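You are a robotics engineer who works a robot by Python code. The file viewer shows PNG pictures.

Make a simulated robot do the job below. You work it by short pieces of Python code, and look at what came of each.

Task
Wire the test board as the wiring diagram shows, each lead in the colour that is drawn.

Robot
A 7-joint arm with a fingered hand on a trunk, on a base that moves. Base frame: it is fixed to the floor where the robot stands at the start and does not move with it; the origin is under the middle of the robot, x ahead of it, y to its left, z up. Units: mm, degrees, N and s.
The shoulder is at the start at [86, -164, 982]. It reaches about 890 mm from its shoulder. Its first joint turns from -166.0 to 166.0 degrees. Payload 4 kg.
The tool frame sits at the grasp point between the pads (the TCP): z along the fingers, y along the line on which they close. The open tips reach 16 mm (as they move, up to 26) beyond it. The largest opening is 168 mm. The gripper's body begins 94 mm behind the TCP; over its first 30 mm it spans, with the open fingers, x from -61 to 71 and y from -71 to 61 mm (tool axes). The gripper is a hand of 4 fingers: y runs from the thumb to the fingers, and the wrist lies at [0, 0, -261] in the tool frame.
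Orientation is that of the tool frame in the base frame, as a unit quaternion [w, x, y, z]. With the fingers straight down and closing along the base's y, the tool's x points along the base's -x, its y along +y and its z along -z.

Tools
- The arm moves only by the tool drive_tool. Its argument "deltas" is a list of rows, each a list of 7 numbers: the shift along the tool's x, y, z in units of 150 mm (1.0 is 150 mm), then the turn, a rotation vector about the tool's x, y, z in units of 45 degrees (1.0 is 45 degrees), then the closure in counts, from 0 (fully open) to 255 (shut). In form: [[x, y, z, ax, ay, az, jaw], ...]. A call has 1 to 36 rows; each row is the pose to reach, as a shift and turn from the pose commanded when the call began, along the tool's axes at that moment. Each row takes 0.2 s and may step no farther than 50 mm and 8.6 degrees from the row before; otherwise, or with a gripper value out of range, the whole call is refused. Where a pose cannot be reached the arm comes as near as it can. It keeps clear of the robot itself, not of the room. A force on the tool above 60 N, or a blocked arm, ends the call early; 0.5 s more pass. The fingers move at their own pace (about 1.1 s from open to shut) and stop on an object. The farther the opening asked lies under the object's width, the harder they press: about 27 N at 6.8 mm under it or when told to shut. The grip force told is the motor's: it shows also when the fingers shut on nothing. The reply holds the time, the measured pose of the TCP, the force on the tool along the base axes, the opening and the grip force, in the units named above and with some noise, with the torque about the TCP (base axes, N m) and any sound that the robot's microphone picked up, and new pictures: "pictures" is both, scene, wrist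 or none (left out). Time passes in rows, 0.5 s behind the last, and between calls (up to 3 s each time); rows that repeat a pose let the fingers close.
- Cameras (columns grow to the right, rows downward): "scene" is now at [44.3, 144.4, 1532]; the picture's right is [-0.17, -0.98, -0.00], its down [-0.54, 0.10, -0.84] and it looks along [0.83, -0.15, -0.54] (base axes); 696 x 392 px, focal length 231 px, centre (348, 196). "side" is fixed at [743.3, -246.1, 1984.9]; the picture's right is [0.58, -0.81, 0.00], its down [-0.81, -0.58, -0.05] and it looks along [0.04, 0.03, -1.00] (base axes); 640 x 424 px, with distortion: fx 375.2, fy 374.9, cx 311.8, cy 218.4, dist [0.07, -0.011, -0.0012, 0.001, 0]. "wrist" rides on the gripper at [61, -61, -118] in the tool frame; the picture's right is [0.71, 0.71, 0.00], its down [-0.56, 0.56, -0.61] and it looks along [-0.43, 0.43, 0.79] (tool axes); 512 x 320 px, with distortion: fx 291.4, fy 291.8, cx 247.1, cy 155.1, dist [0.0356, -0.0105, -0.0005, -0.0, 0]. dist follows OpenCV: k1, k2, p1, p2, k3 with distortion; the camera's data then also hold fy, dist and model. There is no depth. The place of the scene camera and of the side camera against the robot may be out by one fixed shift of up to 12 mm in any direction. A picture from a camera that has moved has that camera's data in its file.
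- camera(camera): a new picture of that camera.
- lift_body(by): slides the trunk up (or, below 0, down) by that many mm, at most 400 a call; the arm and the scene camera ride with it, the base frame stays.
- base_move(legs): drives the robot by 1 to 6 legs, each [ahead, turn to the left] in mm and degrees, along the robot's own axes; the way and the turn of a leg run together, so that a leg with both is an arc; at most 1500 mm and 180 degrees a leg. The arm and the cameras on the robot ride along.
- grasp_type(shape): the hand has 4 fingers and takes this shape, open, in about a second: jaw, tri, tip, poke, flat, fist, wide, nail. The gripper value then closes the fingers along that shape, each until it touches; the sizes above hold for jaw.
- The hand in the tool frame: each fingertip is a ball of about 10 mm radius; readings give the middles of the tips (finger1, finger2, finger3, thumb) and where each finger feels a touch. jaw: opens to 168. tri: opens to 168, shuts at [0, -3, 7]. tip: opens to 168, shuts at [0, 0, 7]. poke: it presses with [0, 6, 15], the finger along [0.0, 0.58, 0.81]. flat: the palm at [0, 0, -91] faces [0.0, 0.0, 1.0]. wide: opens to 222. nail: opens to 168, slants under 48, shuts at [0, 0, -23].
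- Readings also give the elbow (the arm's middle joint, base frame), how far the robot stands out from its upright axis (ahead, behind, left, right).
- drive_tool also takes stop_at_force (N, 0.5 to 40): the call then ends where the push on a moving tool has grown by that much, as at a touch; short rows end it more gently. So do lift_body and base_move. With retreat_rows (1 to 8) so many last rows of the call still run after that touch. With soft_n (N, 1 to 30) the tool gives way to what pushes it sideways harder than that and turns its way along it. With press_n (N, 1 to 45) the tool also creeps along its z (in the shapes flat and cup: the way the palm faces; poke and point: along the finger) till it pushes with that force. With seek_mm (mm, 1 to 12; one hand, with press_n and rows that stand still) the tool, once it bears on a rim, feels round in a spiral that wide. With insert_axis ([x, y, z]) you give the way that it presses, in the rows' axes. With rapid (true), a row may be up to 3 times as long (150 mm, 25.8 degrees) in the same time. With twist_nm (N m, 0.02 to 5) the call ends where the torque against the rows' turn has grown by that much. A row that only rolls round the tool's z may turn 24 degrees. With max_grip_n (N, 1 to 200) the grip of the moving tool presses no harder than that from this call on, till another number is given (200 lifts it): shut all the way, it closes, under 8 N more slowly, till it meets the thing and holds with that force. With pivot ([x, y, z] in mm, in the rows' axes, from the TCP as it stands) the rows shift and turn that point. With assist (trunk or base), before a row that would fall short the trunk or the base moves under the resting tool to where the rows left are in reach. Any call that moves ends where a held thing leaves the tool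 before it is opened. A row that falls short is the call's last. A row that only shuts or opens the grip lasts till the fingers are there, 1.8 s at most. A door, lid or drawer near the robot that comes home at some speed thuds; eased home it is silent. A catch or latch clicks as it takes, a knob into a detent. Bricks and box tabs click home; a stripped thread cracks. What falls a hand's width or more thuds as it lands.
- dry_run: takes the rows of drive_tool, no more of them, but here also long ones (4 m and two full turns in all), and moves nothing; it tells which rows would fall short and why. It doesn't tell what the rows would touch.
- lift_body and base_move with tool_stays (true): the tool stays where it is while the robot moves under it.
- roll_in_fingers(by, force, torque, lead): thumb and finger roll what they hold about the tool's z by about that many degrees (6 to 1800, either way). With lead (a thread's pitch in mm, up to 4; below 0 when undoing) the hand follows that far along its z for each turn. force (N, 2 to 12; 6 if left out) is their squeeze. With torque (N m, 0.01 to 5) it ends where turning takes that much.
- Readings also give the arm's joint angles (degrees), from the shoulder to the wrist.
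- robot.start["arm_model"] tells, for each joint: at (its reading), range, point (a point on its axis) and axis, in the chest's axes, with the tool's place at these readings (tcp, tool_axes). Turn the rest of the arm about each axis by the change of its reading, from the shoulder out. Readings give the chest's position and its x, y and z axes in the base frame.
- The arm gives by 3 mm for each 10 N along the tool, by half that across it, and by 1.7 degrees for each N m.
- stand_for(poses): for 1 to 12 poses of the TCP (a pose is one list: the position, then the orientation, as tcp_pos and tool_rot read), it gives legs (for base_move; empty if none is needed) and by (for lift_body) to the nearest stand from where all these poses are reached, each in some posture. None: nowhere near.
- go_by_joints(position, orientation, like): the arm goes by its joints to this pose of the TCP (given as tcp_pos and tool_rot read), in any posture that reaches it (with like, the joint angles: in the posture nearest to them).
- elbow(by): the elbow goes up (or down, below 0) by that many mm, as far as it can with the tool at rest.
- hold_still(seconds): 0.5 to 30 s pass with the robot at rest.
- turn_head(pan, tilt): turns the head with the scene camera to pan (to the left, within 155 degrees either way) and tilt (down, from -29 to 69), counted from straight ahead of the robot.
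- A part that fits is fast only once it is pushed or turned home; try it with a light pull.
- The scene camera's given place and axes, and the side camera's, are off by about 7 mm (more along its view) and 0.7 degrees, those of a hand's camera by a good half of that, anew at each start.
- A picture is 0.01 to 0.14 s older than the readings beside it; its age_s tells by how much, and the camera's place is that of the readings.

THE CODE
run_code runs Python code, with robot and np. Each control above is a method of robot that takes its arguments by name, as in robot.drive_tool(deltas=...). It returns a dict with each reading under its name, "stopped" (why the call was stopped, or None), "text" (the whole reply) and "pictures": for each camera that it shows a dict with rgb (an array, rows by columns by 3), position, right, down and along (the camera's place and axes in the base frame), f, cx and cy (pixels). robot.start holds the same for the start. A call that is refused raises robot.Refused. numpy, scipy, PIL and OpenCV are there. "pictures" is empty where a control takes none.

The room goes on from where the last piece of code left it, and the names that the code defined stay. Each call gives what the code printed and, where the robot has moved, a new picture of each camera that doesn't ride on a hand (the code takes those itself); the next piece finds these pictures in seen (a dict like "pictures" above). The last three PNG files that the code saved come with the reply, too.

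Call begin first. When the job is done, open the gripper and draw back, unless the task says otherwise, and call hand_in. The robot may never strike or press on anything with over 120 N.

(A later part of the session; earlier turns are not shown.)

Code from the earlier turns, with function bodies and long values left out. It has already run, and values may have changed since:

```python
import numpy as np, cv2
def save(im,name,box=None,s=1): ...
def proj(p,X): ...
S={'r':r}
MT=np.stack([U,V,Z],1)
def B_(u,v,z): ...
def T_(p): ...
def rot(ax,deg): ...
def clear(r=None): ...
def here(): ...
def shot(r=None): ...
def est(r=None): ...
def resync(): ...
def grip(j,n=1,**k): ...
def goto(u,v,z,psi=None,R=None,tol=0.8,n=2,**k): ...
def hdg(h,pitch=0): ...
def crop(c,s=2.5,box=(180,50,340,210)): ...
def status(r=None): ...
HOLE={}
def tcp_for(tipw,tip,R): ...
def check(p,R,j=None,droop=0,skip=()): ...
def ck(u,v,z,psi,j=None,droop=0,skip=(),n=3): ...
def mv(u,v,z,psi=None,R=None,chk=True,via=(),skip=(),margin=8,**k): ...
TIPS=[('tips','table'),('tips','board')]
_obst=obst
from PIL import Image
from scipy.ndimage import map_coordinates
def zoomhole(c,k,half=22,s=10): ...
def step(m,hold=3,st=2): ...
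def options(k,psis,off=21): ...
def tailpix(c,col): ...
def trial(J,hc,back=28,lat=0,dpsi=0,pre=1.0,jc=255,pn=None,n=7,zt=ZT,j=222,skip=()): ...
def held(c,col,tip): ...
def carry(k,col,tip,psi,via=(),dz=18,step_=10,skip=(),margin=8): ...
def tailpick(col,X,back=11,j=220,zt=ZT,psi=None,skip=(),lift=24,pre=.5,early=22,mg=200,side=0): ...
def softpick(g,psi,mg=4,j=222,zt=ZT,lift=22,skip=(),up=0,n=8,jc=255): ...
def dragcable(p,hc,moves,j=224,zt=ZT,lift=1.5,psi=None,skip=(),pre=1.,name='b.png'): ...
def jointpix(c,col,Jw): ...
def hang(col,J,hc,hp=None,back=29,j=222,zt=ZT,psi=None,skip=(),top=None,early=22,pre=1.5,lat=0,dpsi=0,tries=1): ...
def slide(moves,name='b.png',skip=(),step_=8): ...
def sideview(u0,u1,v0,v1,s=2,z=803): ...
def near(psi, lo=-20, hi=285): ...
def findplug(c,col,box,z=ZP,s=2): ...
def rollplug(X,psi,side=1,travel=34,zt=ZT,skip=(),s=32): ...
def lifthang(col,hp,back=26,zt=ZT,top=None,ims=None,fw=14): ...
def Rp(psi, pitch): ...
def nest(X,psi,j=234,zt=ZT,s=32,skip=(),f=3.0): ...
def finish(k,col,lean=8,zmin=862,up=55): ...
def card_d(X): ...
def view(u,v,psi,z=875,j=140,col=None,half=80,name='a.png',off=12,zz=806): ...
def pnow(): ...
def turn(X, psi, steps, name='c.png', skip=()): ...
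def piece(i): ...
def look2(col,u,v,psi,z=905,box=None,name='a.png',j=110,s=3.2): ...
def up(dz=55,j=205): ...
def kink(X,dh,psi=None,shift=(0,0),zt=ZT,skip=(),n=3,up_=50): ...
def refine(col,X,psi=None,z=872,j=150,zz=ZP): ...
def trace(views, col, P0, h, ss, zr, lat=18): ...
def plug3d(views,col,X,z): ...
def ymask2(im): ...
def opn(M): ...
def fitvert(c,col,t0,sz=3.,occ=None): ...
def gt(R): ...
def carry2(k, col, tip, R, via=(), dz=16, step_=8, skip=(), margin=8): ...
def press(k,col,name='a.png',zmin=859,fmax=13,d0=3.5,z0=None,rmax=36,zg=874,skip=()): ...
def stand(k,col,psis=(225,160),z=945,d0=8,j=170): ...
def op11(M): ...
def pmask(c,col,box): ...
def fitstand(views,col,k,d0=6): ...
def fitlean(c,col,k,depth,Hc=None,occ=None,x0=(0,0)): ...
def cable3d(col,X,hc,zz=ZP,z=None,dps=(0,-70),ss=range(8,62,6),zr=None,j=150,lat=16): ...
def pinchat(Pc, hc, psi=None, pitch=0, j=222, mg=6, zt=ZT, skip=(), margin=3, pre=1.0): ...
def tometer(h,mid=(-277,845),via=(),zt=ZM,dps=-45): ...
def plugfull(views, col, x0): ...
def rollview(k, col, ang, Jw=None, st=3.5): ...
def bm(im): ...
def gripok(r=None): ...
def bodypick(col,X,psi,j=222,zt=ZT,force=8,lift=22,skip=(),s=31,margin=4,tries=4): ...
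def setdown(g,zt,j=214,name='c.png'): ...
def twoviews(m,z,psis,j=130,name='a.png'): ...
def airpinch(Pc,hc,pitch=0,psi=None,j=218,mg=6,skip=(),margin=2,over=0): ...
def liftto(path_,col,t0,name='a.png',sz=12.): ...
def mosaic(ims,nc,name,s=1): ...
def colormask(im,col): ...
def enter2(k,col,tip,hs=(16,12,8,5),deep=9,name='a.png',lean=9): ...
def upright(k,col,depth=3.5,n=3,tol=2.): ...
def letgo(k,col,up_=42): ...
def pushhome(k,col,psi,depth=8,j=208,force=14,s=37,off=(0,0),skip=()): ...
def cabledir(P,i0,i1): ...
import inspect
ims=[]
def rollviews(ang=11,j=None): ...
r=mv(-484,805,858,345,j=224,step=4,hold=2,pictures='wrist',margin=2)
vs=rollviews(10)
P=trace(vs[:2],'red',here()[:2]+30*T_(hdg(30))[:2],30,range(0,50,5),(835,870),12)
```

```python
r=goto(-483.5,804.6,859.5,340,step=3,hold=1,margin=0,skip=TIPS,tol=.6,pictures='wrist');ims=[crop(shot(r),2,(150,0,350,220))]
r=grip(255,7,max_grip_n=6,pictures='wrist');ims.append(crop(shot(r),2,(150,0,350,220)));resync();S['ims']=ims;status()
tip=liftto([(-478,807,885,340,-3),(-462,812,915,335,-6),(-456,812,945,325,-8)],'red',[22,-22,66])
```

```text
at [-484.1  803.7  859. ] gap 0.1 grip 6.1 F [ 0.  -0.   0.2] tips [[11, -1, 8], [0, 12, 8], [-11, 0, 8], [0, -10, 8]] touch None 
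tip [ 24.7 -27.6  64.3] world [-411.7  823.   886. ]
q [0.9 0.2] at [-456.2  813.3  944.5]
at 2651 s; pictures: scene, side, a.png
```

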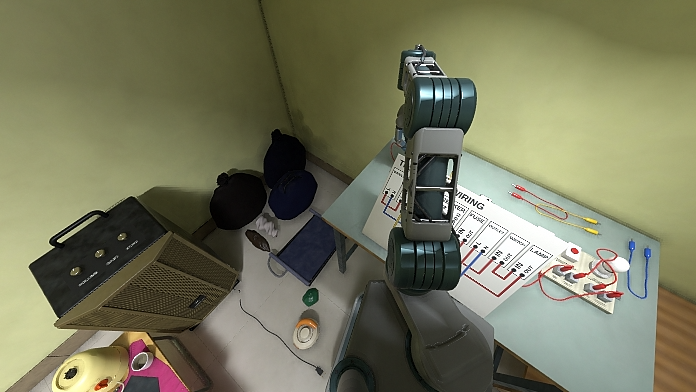

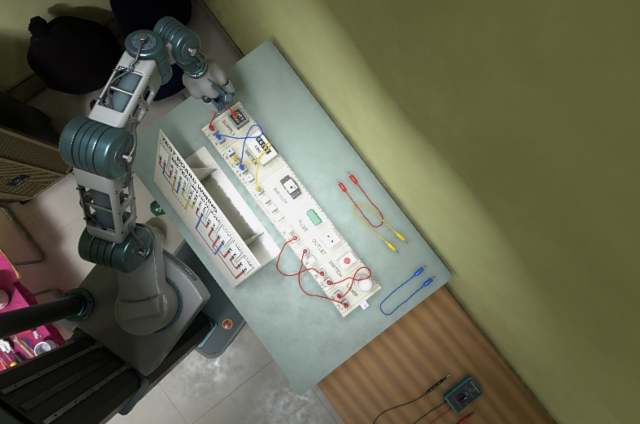

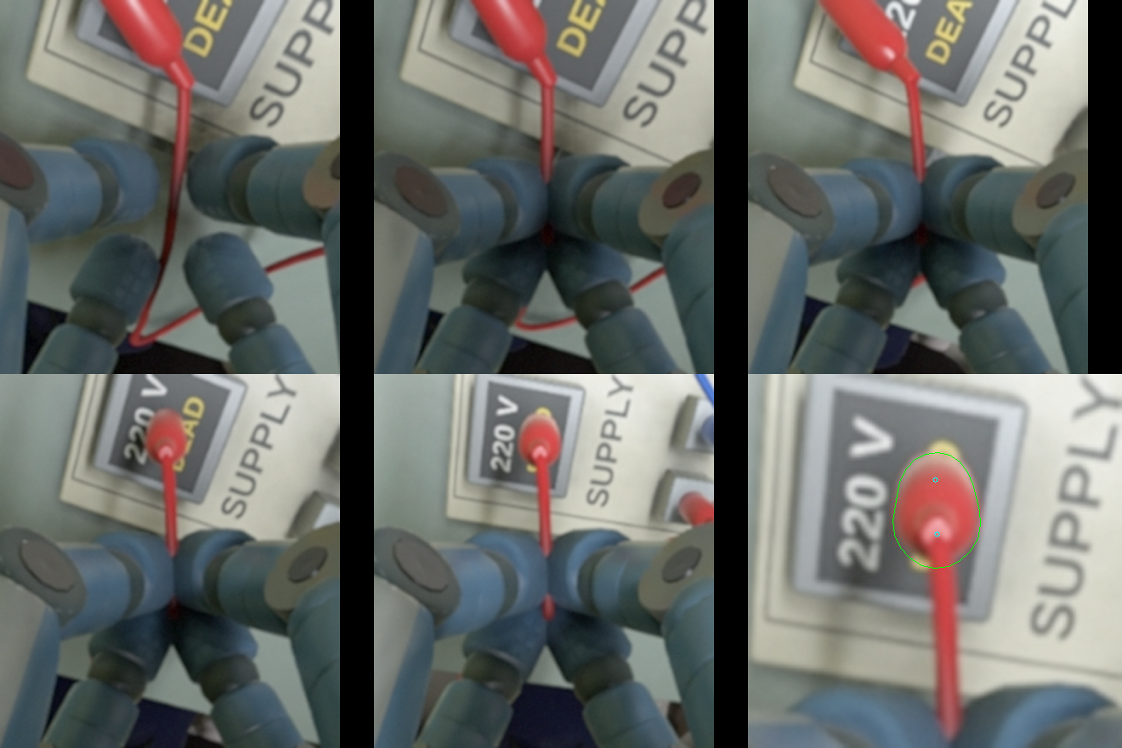

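```python
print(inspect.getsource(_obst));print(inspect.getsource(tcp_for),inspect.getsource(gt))
Jt=tip-57*gt(S['cR'])
for ps in (225,240,255,270,285,300):
  for pt in (-8,-14):
    R=Rp(ps,pt);t=tcp_for(HOLE[3]+[0,0,-11],Jt+57*gt(R),R);print(ps,pt,np.round(t),check(B_(*t),R,255)[:3])
```

```text
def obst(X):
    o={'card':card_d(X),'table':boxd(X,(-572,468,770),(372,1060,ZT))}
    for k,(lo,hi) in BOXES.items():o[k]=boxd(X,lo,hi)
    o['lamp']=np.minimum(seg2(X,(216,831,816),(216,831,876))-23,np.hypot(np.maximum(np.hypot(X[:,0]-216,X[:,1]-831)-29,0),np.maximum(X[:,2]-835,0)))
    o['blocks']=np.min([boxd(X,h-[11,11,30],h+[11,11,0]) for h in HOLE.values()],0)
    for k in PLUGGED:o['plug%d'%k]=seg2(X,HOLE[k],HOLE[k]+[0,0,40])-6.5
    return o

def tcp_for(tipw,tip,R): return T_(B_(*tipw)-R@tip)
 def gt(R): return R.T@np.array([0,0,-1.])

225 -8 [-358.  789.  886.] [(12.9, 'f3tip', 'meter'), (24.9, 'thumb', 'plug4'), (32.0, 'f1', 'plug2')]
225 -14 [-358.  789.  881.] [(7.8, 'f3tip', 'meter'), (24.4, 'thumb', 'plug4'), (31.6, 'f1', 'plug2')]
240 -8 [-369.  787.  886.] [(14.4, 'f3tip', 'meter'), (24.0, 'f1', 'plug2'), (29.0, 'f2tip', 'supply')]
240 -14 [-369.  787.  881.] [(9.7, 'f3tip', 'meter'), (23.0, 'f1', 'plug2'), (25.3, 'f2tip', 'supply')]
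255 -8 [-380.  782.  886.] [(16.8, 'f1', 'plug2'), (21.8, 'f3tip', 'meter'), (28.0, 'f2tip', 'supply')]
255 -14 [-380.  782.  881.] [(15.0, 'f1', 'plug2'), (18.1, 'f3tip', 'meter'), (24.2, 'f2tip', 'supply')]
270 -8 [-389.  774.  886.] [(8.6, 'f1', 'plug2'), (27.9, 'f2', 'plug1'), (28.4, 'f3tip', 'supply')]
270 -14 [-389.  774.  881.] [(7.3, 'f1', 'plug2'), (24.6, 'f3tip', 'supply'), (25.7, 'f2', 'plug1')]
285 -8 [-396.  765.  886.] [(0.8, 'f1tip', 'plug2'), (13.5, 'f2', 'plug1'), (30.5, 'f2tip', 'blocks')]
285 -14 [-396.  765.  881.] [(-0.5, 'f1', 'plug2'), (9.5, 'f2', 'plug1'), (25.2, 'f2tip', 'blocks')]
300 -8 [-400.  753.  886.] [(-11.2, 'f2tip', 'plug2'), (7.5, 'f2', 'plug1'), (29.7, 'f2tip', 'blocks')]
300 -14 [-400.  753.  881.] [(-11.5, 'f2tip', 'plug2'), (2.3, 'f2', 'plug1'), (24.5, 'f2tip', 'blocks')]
at 2651 s; pictures: none, as the robot has not moved
```

```python
R=Rp(255,-8);t=tcp_for(HOLE[3]+[0,0,22],Jt+57*gt(R),R);print(t)
tip=carry2(3,'red',tip,R,via=[(-450,812,972,Rp(310,-8)),(-410,800,975,Rp(280,-8)),(t[0],t[1],968,R)],margin=4,dz=24)
print(clear(),S['r']['joint angles']);save(S['c']['rgb'],'a.png',s=2)
```

```text
[-380.   782.   918.6]
  via [-450  812  972] tip [ 24.5 -27.7  64.4] [0.9 0.2]
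  via [-410  800  975] tip [ 24.8 -27.7  64.5] [0.9 0.1]
  via [-380.  782.  968.] tip [ 24.6 -27.8  64.5] [0.8 0.1]
  via [-380.  782.  921.] tip [ 24.7 -27.7  64.5] [0.9 0.1]
{'j2': 131, 'up': 165, 'fore': 113, 'hand': 89} [-60.1, 59.7, 39.9, 78.2, 4.9, 69.6, -62.0]
at 2662 s; pictures: scene, side, a.png
```

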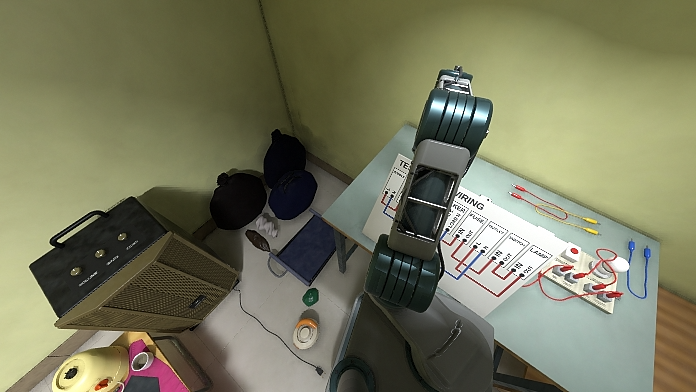

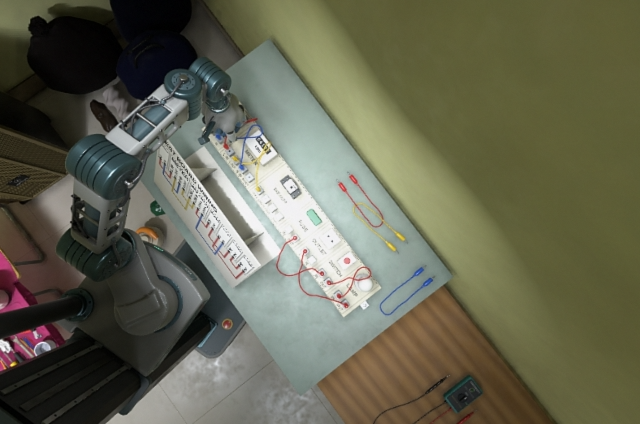

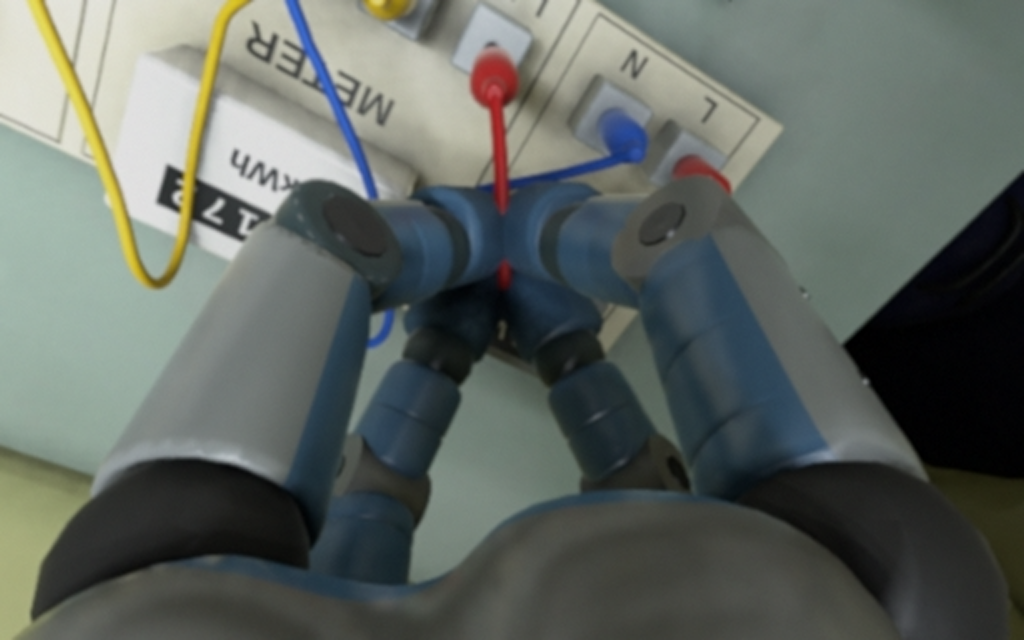

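```python
tip=enter2(3,'red',tip,hs=(18,13,9,5),deep=12,lean=11)
```

```text
h 22.5 err [ 2.6 -2.7] tip [ 24.7 -27.7]
  h 19.9 err [-0.4 -0. ] tip [ 24.6 -27.6]
  h 14.1 err [-0.2 -0.2] tip [ 24.6 -27.6]
  h 7.4 err [-0.3  0.8] tip [ 24.4 -27.5]
  h 7.6 err [-0.1  0.4] tip [ 24.5 -27.5]
  h 5.0 err [-0.4  0.4] tip [ 25.  -27.9]
  h -11.7 err [ 1.3 -1.6] tip [ 23.5 -26.6]
at [-386.9  793.2  884. ] F [ 0.2 -0.4  0.5]
at 2675 s; pictures: scene, side, a.png
```

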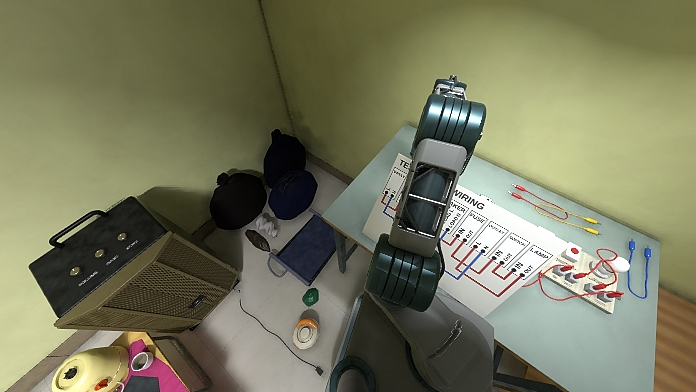

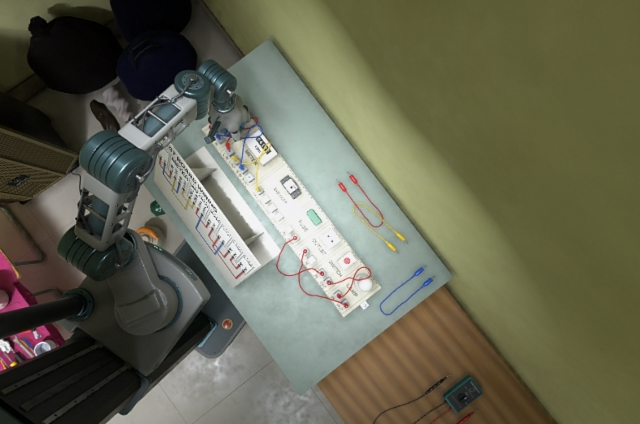

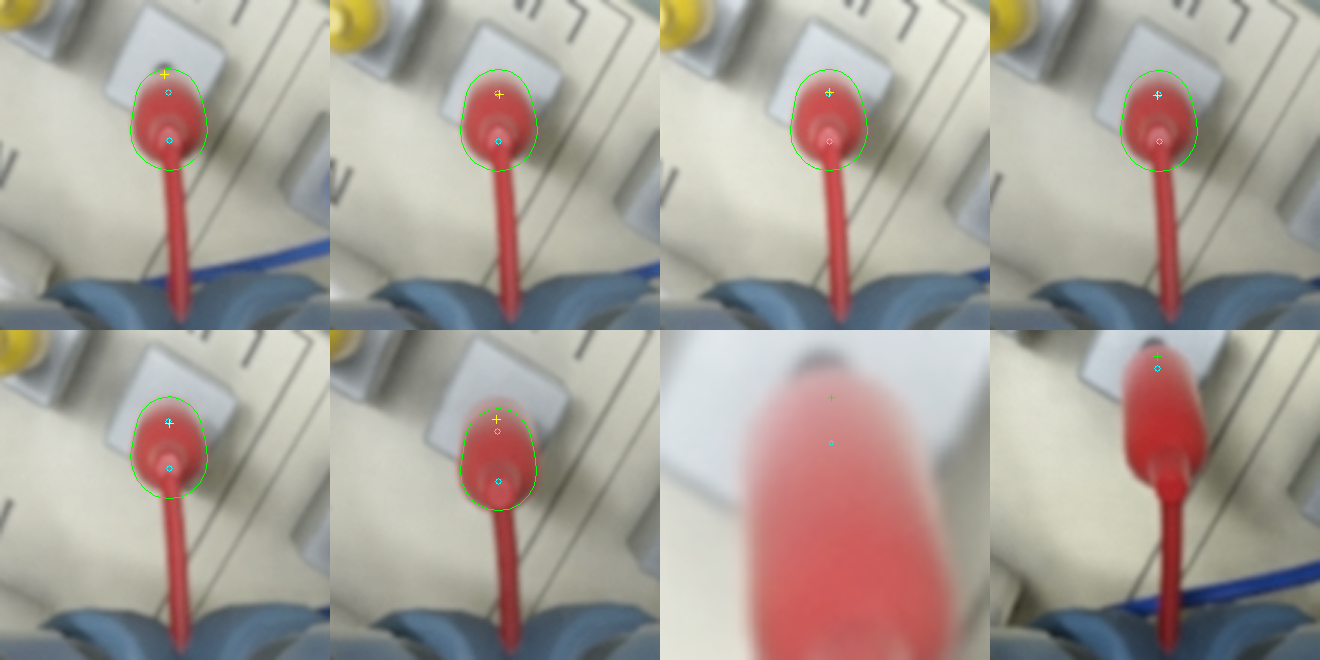

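```python
fw=T_(hdg(pnow()+45))
c=step(-fw*8+[0,0,-2],3); ims=[cv2.resize(zoomhole(c,3),(440,440)),crop(c,3,(190,0,330,146))]; mosaic(ims,2,'a.png')
```

```text
at 2676 s; pictures: scene, side, a.png
```

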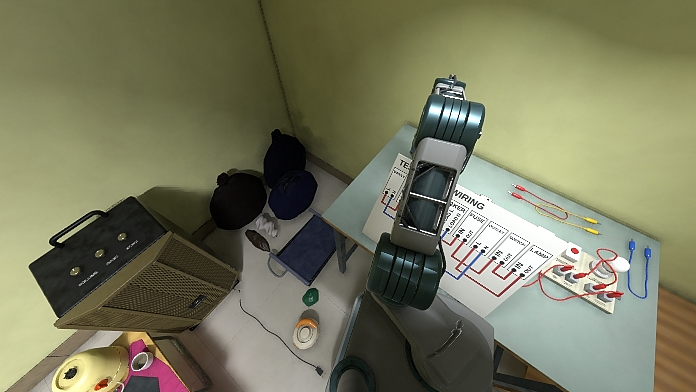

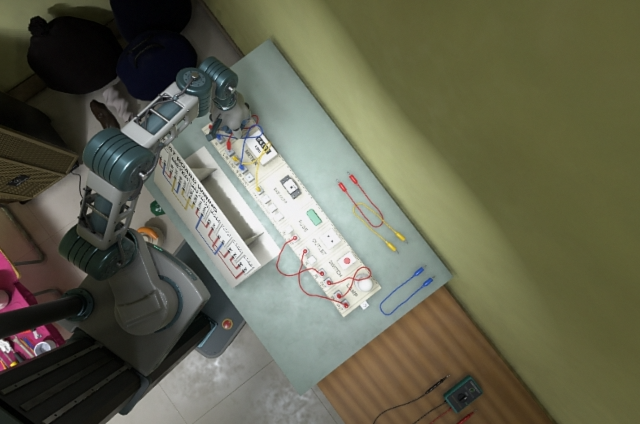

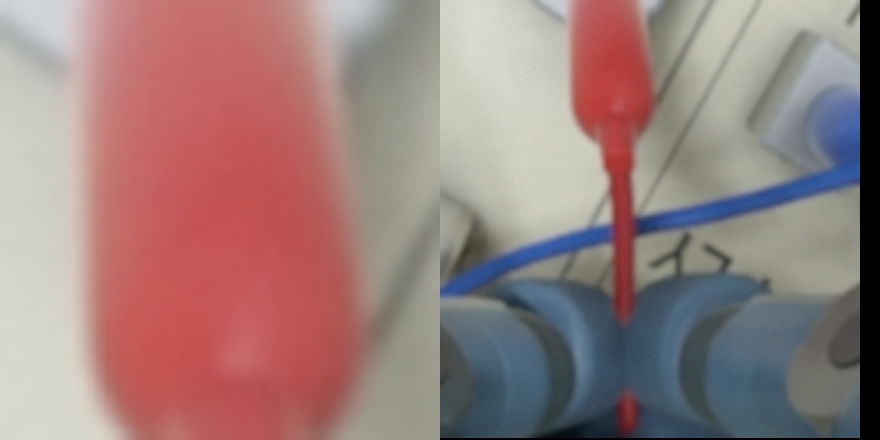

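```python
p=here()+fw*2+[0,0,-4]
r=mv(*p,R=Rp(255,-18),step=3,ang=2.5,hold=3,pictures='wrist',margin=3);c=shot(r)
ims=[cv2.resize(zoomhole(c,3),(440,440)),crop(c,3,(190,0,330,146))];mosaic(ims,2,'a.png');status()
```

```text
at [-389.3  798.9  878.5] gap 0.1 grip 6.0 F [-0.1  0.1 -0.1] tips [[11, -1, 8], [0, 11, 8], [-11, 0, 8], [0, -10, 7]] touch None
at 2678 s; pictures: scene, side, a.png
```

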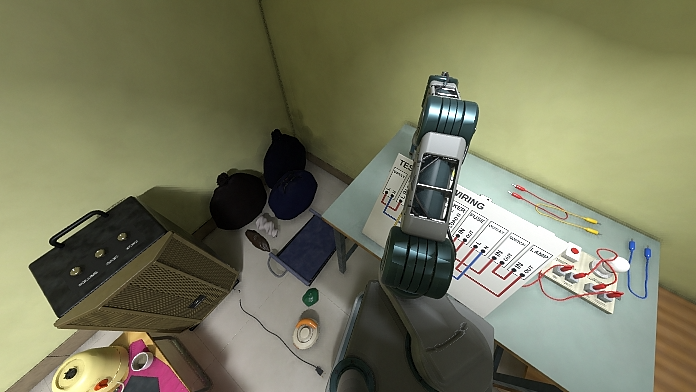

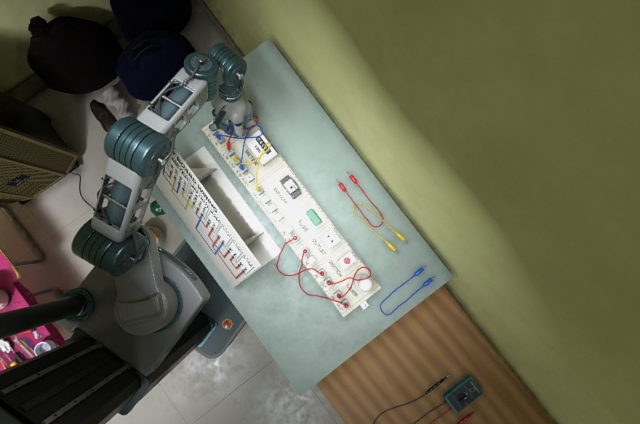

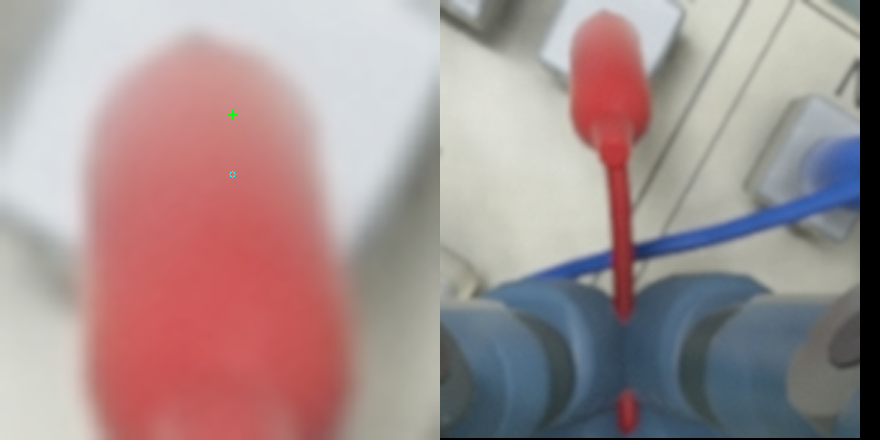

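```python
p0=here().copy();R0=S['cR'].copy()
p=here()+fw*10+[0,0,3]
r=mv(*p,R=Rp(255,-12),step=3,ang=2.5,hold=2,pictures='wrist',margin=3);p0=here().copy();R0=S['cR'].copy()
ims=[]
for a in (22,-22):
    Rr=rot(hdg(300),a);print(a,check(B_(*p0),Rr@R0)[:2])
c=rollview(3,'red',24,Jw=here()+fw*30+[0,0,-4]);ims+=[cv2.resize(zoomhole(c,3),(440,440)),crop(c,3,(160,0,306,146))]
mosaic(ims,2,'a.png');status()
```

```text
22 [(8.5, 'f1', 'plug2'), (18.1, 'f2tip', 'supply')]
-22 [(18.9, 'f3tip', 'supply'), (20.4, 'thumbtip', 'meter')]
at [-385.4  789.5  881. ] gap 0.1 grip 5.6 F [-0.2  0.4  0.1] tips [[11, -1, 8], [0, 11, 8], [-11, 0, 8], [0, -10, 7]] touch None
at 2681 s; pictures: scene, side, a.png
```

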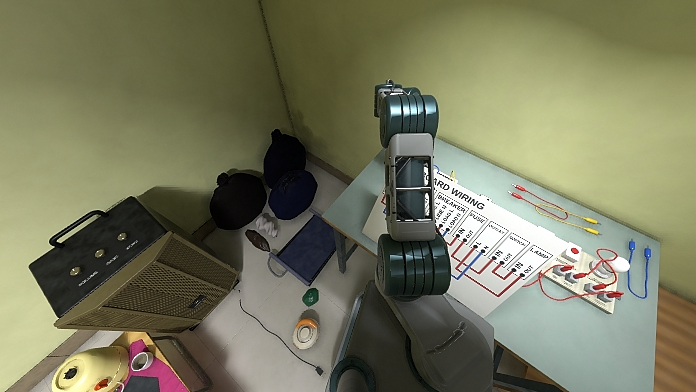

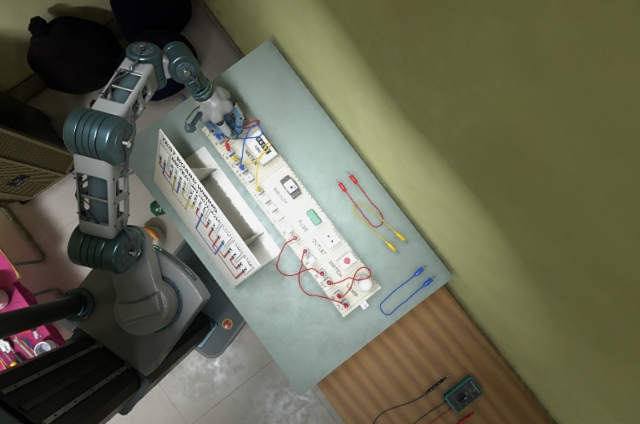

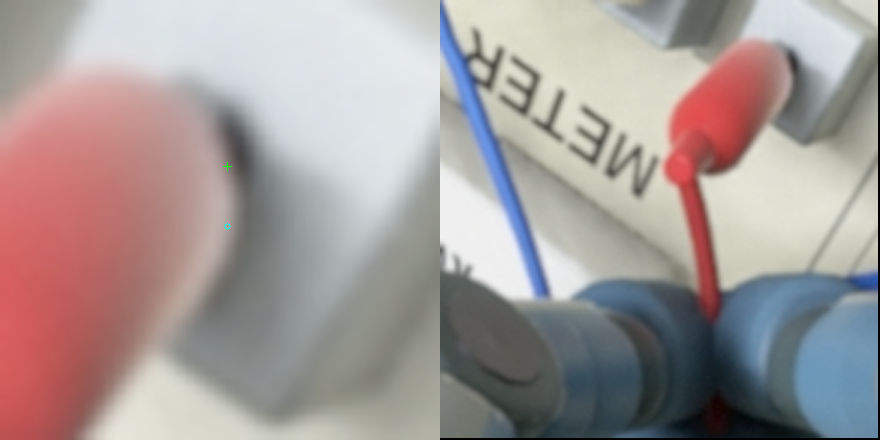

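```python
r=mv(*p0,R=R0,step=4,ang=3.5,hold=2,pictures='wrist',margin=3)
c=step(fw*7,3)
ov=upright(3,'red');save(ov,'a.png')
print(est())
```

```text
lean [[-4.0, 4.8], [0.5, -0.3]]
[-377.7  779.9  881.6]
at 2686 s; pictures: scene, side, a.png
```

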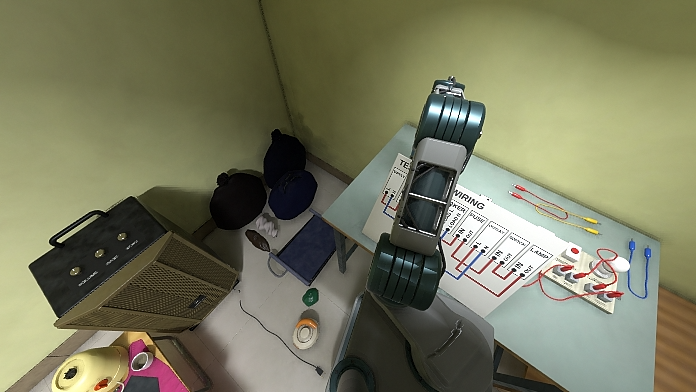

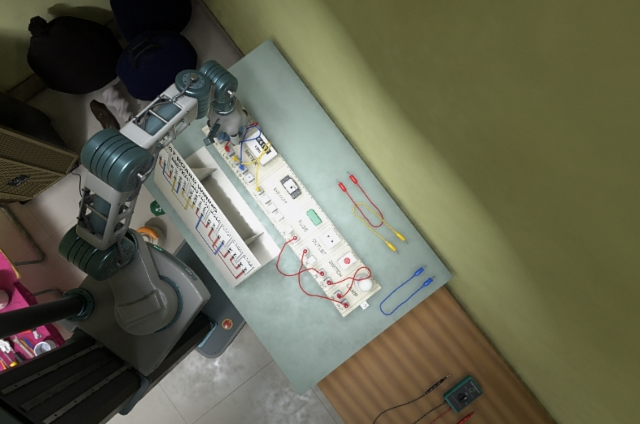

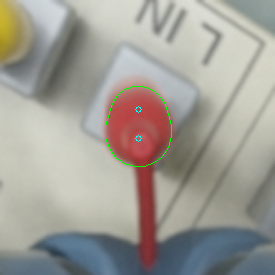

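```python
c=step([0,0,3],2);ov=upright(3,'red')
letgo(3,'red')
r=mv(-372,775,952,272,j=170,step=15,margin=4)
x=stand(3,'red',(272,335),z=952,d0=4);print(x,clear(),S['r']['joint angles'])
```

```text
lean [[0.8, -1.6]]
socket 3 lean at top u,v; depth; shift [-116.1  -19.     5.6    0.    -0.1] 6.4
[-116.1  -19.     5.6    0.    -0.1] {'j2': 141, 'up': 217, 'fore': 120, 'hand': 31} [-65.5, 68.9, 22.4, 97.6, 0.1, 59.9, -141.6]
at 2696 s; pictures: scene, side, c.png, b.png
```

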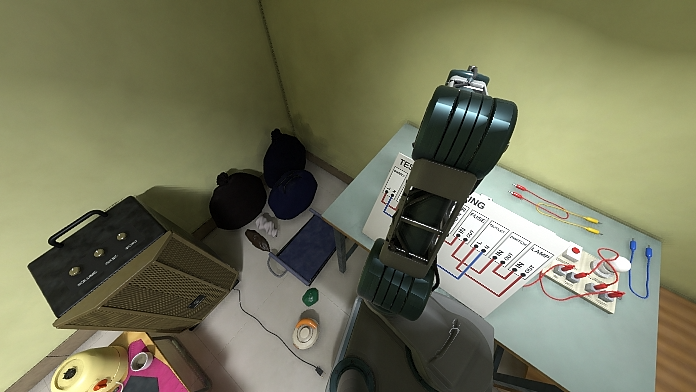

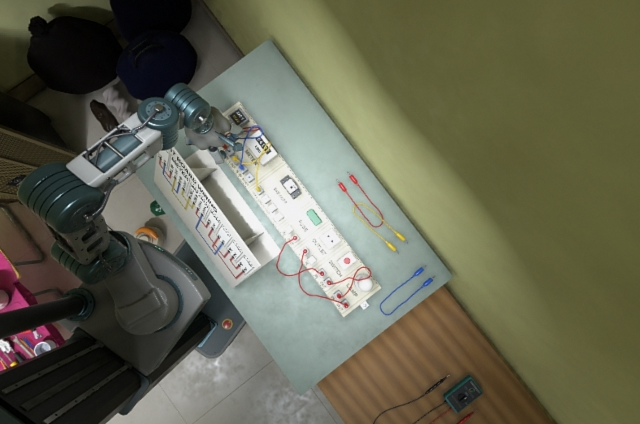

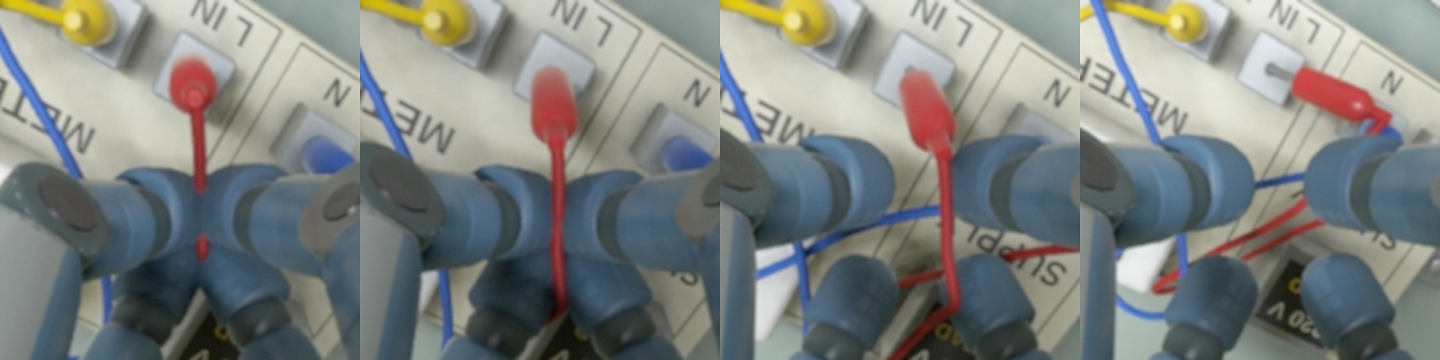

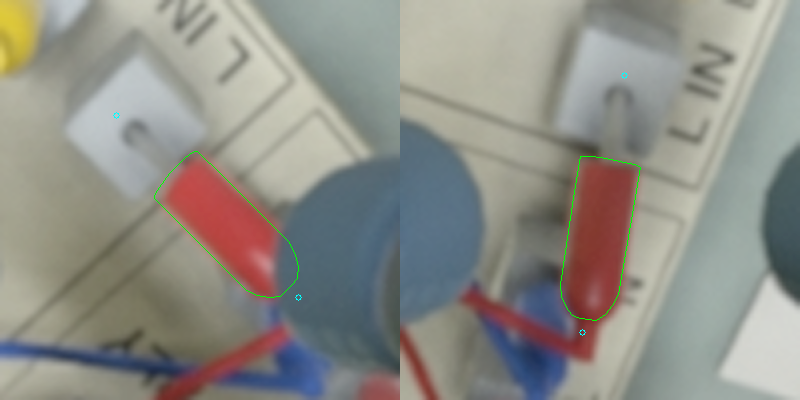

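```python
vs=[]
for (u,v,z,ps) in [(-395,765,955,320),(-395,775,955,265),(-392,782,955,215)]:
    print(ck(u,v,z,ps,120))
    r=mv(u,v,z,ps,j=120,hold=2,step=20,pictures='wrist',margin=4);vs.append(shot(r))
mosaic([crop(c,2,(130,20,390,260)) for c in vs],3,'a.png');S['vs']=vs
x,J=plugfull(vs,'red',[-381,740,850,10,26])
```

```text
[(48.7, 'palm', 'card'), (56.6, 'f2tip', 'plug1'), (59.8, 'f2tip', 'plug2')]
[(32.6, 'cam', 'card'), (56.8, 'f1tip', 'plug2'), (61.0, 'thumbtip', 'plug4')]
[(20.3, 'cam', 'card'), (54.1, 'f1tip', 'plug1'), (60.2, 'f1tip', 'plug2')]
plug [-377.1  739.5  850.7   10.6   26.7] joint [-400.8  735.1  862.8] tip [-350.7  744.5  837.2] 16.2
at 2702 s; pictures: scene, side, a.png
```

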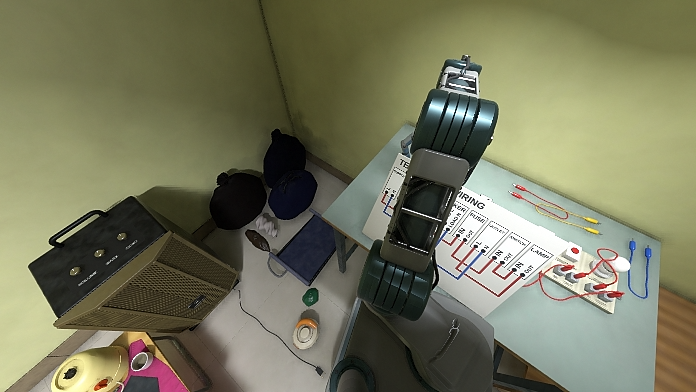

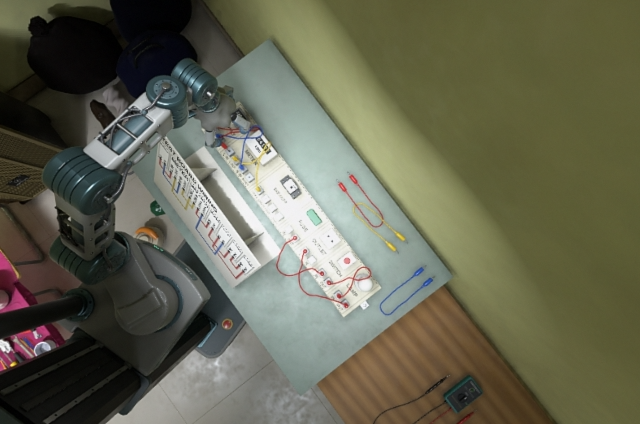

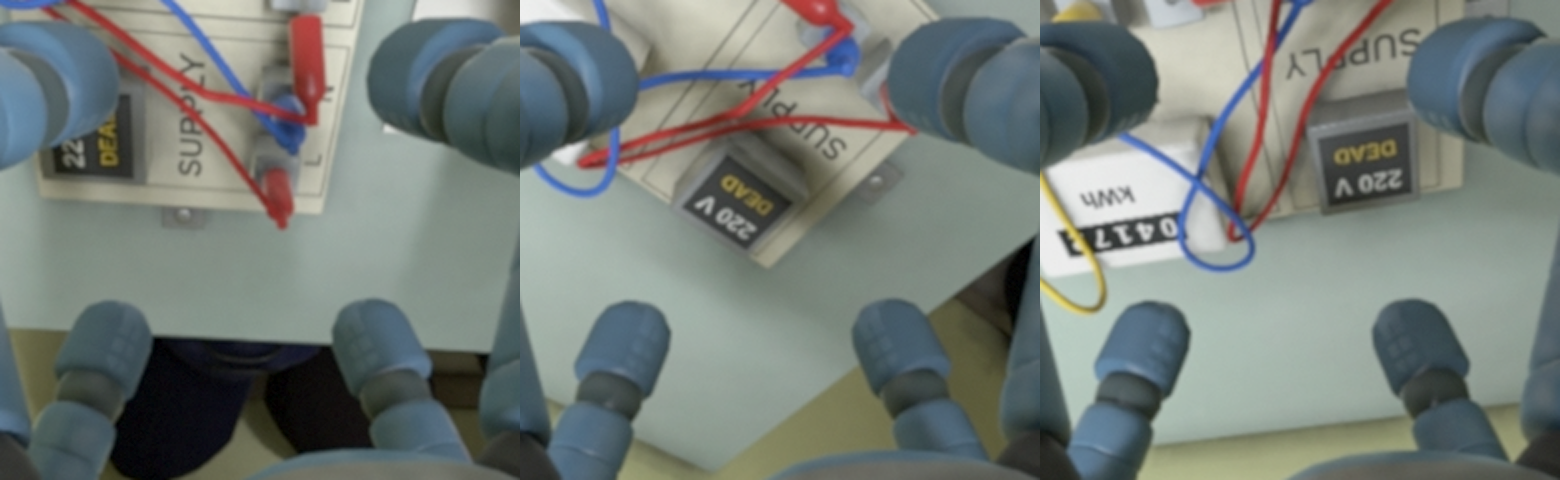

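```python
P=trace(vs[:2],'red',J,262,range(5,80,5),(840,905),12);print(np.round(P,1))
P_=trace([vs[0],vs[2]],'red',J,262,range(5,80,5),(840,905),12);print(np.round(P_,1))
Pb=trace([vs[1],vs[2]],'blue',[-405,745],225,range(10,80,8),(840,905),12);print(np.round(Pb,1))
ims=[]
for c in vs:
    im=cv2.resize(c['rgb'][0:200,150:370],None,fx=2.4,fy=2.4,interpolation=cv2.INTER_CUBIC)
    for q in proj(c,P_[:,:3]@MT.T): cv2.circle(im,tuple(map(int,(q-[150,0]+.5)*2.4)),3,(0,255,0),1)
    ims.append(im)
mosaic(ims,3,'a.png')
```

```text
[[-392.9  739.1  856.     1. ]
 [-395.9  744.5  867.8    1. ]
 [-398.   749.9  873.2    1. ]
 [-393.6  754.3  865.3    1. ]
 [-392.4  759.2  865.5    1. ]
 [-390.6  764.   868.     1. ]
 [-389.6  768.9  869.4    1. ]
 [-389.8  774.   871.5    1. ]
 [-393.2  779.5  864.3    1. ]
 [-392.8  784.5  858.6    1. ]
 [-391.2  789.3  855.1    1. ]
 [-389.   794.1  854.1    1. ]
 [-387.2  798.8  852.6    1. ]
 [-386.   803.7  850.     1. ]
 [-383.7  808.5  848.6    1. ]]
[[-391.5  738.9  855.3    1. ]
 [-395.5  744.5  866.9    1. ]
 [-393.8  749.3  869.1    0.9]
 [-396.7  754.7  878.5    0.9]
 [-396.7  759.8  880.2    1. ]
 [-396.1  764.8  878.6    1. ]
 [-393.9  769.5  875.2    1. ]
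 [-394.1  774.6  872.6    1. ]
 [-396.6  780.   866.1    1. ]
 [-396.3  785.   860.3    1. ]
 [-395.4  789.9  854.2    1. ]
 [-394.4  794.8  850.2    1. ]
 [-394.1  799.8  845.7    0.9]
 [-394.   804.9  842.6    0.9]
 [-391.9  809.6  842.     0.9]]
[[-398.1  752.2  870.4    0.8]
 [-393.2  758.7  867.3    0.5]
 [-386.3  763.1  873.8    0.6]
 [-382.3  770.3  862.7    0.9]
 [-376.4  775.8  861.2    0.9]
 [-370.6  781.3  860.1    0.9]
 [-364.9  787.   859.9    0.9]
 [-359.8  793.1  859.2    0.9]
 [-356.4  801.1  852.5    0.9]]
at 2702 s; pictures: a.png
```

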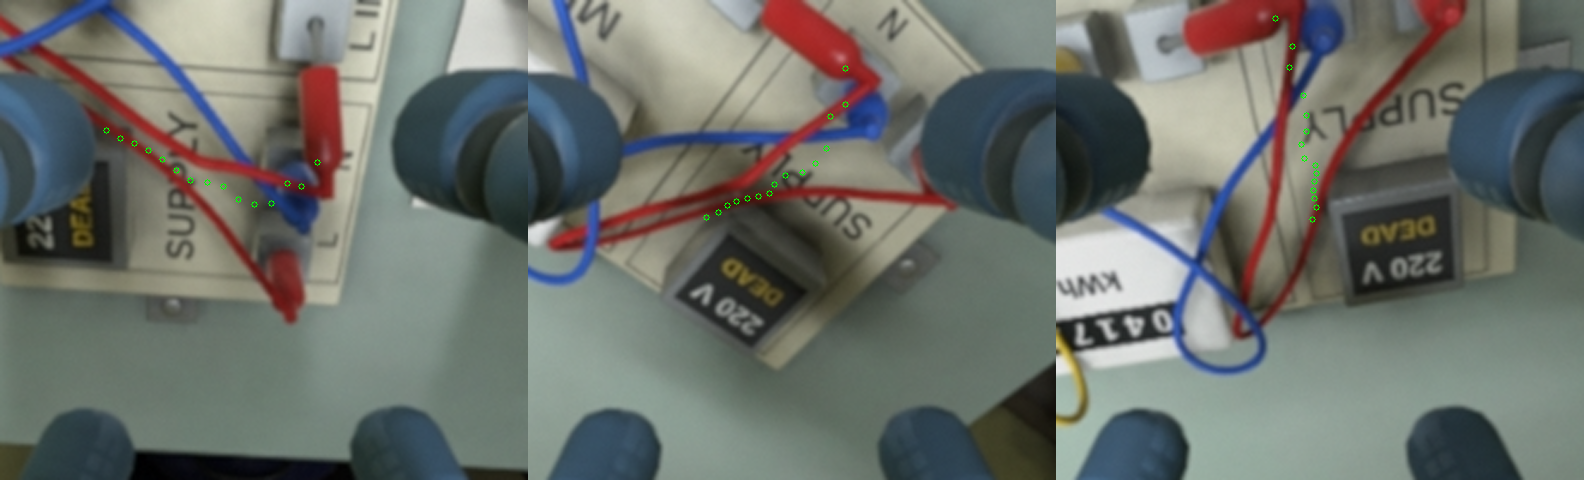

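```python
def trace3(views,col,P0,h,ss,zr,lat=18,top=1):
    a=T_(hdg(h))[:2];n=np.array([-a[1],a[0]]);Ms=[cv2.GaussianBlur(colormask(c['rgb'],col),(0,0),1.5) for c in views];out=[]
    O,Z=np.meshgrid(np.arange(-lat,lat+.1,.5),np.arange(zr[0],zr[1],.5))
    for s in ss:
        Q=np.c_[np.array(P0[:2])-s*a+O.reshape(-1,1)*n,Z.ravel()];sc=1
        for c,M in zip(views,Ms):
            uv=proj(c,Q@MT.T);sc=sc*map_coordinates(M,[uv[:,1],uv[:,0]],order=1)
        i=np.argmax(sc);w=np.clip(sc-.7*sc[i],0,None)*(np.linalg.norm(Q-Q[i],axis=1)<5);out.append([*(w@Q/max(w.sum(),1e-9)),sc[i]])
    return np.array(out)
def showtrace(vs,Ps,box=(150,0,370,200),s=2.4,name='a.png'):
    ims=[]
    for c in vs:
        im=cv2.resize(c['rgb'][box[1]:box[3],box[0]:box[2]],None,fx=s,fy=s,interpolation=cv2.INTER_CUBIC)
        for Pq,cl in zip(Ps,[(0,255,0),(255,255,255),(0,255,255)]):
            for q in proj(c,Pq[:,:3]@MT.T): cv2.circle(im,tuple(map(int,(q-box[:2]+.5)*s)),3,cl,1)
        ims.append(im)
    mosaic(ims,len(ims),name)
P=trace3(vs,'red',[-394,736],262,range(5,90,5),(835,905),13);print(np.round(P,2))
Pb=trace3(vs,'blue',[-405,745],225,range(10,80,6),(840,905),12);print(np.round(Pb,2))
showtrace(vs,[P,Pb])
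```

```text
[[-382.4  739.4  842.     1. ]
 [-380.9  744.2  844.4    0.9]
 [-393.2  751.   869.     0.8]
 [-391.6  755.9  870.     0.8]
 [-390.   760.7  871.1    0.9]
 [-388.1  765.5  874.3    0.9]
 [-386.6  770.3  876.7    0.9]
 [-385.1  775.1  880.5    0.9]
 [-383.9  780.   878.5    0.9]
 [-382.1  784.8  878.     0.9]
 [-380.5  789.6  875.1    0.9]
 [-378.7  794.4  872.     0.9]
 [-396.6  802.   837.1    0.8]
 [-373.1  803.8  870.5    0.9]
 [-371.6  808.6  865.8    0.9]
 [-370.5  813.5  860.7    0.8]
 [-369.6  818.4  855.1    0.7]]
[[-397.8  751.9  872.3    0.7]
 [-393.7  756.4  871.8    0.5]
 [-392.8  763.9  852.9    0.1]
 [-385.7  765.3  869.     0.6]
 [-382.1  770.2  863.8    0.7]
 [-377.8  774.4  862.2    0.6]
 [-373.3  778.4  862.1    0.6]
 [-369.6  783.1  858.3    0.6]
 [-364.8  786.9  861.2    0.6]
 [-361.6  792.1  857.5    0.7]
 [-358.5  797.5  854.8    0.7]
 [-355.4  802.9  852.2    0.7]]
at 2702 s; pictures: a.png
```

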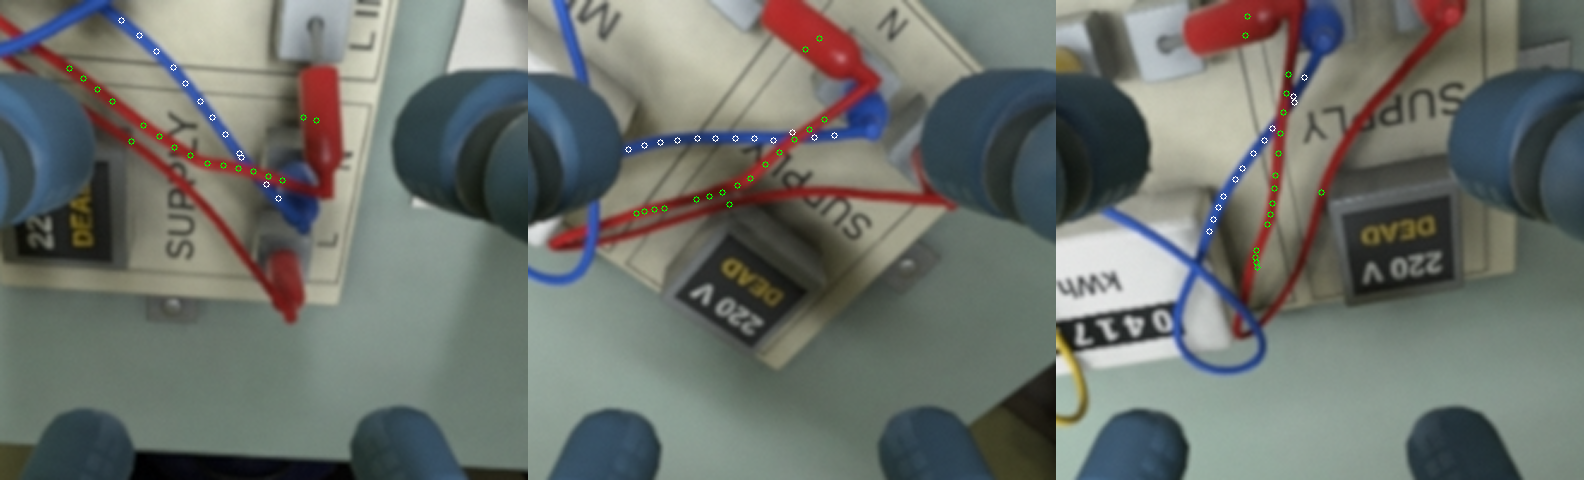

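```python
Pc=np.array([-385.8,772.7,878.5])
for pt in (0,-6,-12):
    R=Rp(210,pt);t=Pc-9*T_(R[:,2])
    for dz in (0,30,60): print(pt,dz,check(B_(*(t+[0,0,dz])),R,222)[:3])
r=mv(-387,774,945,R=Rp(210,-6),j=200,hold=2,step=15,pictures='wrist',margin=4);c=shot(r)
P=trace3([c,vs[0],vs[1]],'red',[-394,736],262,range(20,70,5),(860,895),13);print(np.round(P,2))
showtrace([c],[P],(130,0,390,220),3)
```

```text
0 0 [(3.2, 'f1tip', 'plug2'), (19.2, 'f1', 'plug1'), (21.8, 'f3tip', 'meter')]
0 30 [(16.5, 'cam', 'card'), (21.6, 'f1tip', 'plug2'), (36.2, 'f1tip', 'plug1')]
0 60 [(11.0, 'cam', 'card'), (49.1, 'f1tip', 'plug2'), (58.5, 'f1tip', 'plug1')]
-6 0 [(3.8, 'f1tip', 'plug2'), (20.5, 'f3tip', 'meter'), (21.9, 'f1', 'plug1')]
-6 30 [(23.0, 'f1tip', 'plug2'), (26.4, 'cam', 'card'), (37.3, 'f1tip', 'plug1')]
-6 60 [(27.1, 'cam', 'card'), (50.6, 'f1tip', 'plug2'), (59.9, 'f1tip', 'plug1')]
-12 0 [(4.6, 'f1tip', 'plug2'), (19.3, 'f3tip', 'meter'), (23.5, 'f1', 'plug1')]
-12 30 [(24.5, 'f1tip', 'plug2'), (38.4, 'f1tip', 'plug1'), (40.0, 'cam', 'card')]
-12 60 [(43.7, 'cam', 'card'), (52.1, 'f1tip', 'plug2'), (61.3, 'f1tip', 'plug1')]
[[-391.7  755.9  869.8    0.9]
 [-389.7  760.6  872.2    0.9]
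 [-388.1  765.5  874.6    0.9]
 [-386.7  770.3  876.6    0.9]
 [-385.4  775.2  878.9    0.9]
 [-384.   780.   878.5    0.9]
 [-382.3  784.9  877.1    0.9]
 [-380.7  789.7  874.     0.8]
 [-378.6  794.4  872.2    0.8]
 [-376.2  799.1  870.2    0.8]]
at 2703 s; pictures: scene, side, a.png
```

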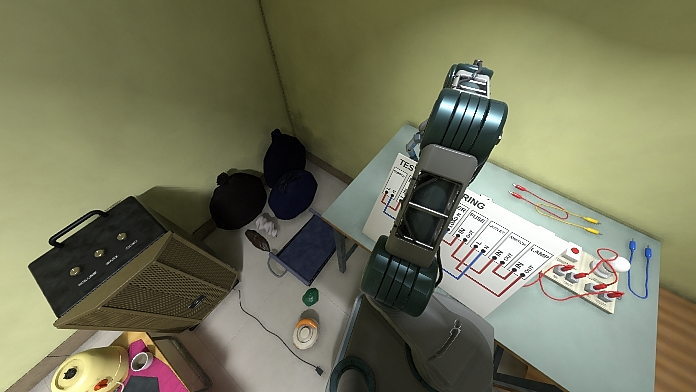

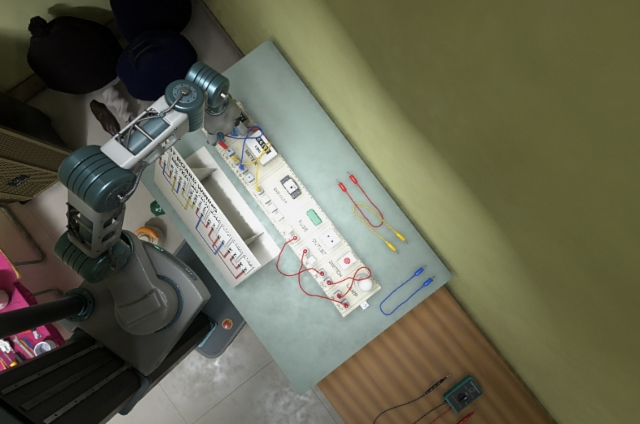

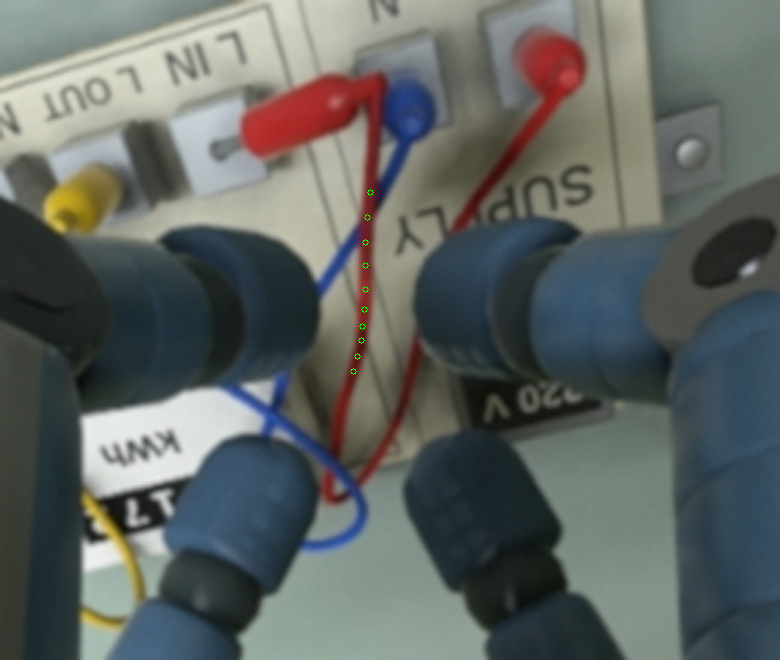

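```python
ps=airpinch([-386.3,771.8,876.6],254,-2,psi=209,j=222,margin=2);status()
ims=list(S['ims'])
for w in [(-381,774,897,213,-6),(-372,777,903,222,-8)]:
    r=mv(*w[:3],R=Rp(*w[3:]),step=3,ang=2.5,hold=3,pictures='wrist',margin=2);ims.append(crop(shot(r),2,(150,0,350,220)))
mosaic(ims,4,'a.png',.9)
```

```text
[-386.2  772.1  885.6] [(2.5, 'f1tip', 'plug2'), (18.3, 'f1', 'plug1')]
down at [-388.   771.1  887.2] False None
at [-387.6  771.4  887.5] gap 0.0 grip 6.1 F [ 0.  -0.2  0.1] tips [[11, 0, 9], [0, 11, 9], [-12, 0, 9], [0, -9, 11]] touch None
at 2713 s; pictures: scene, side, a.png
```

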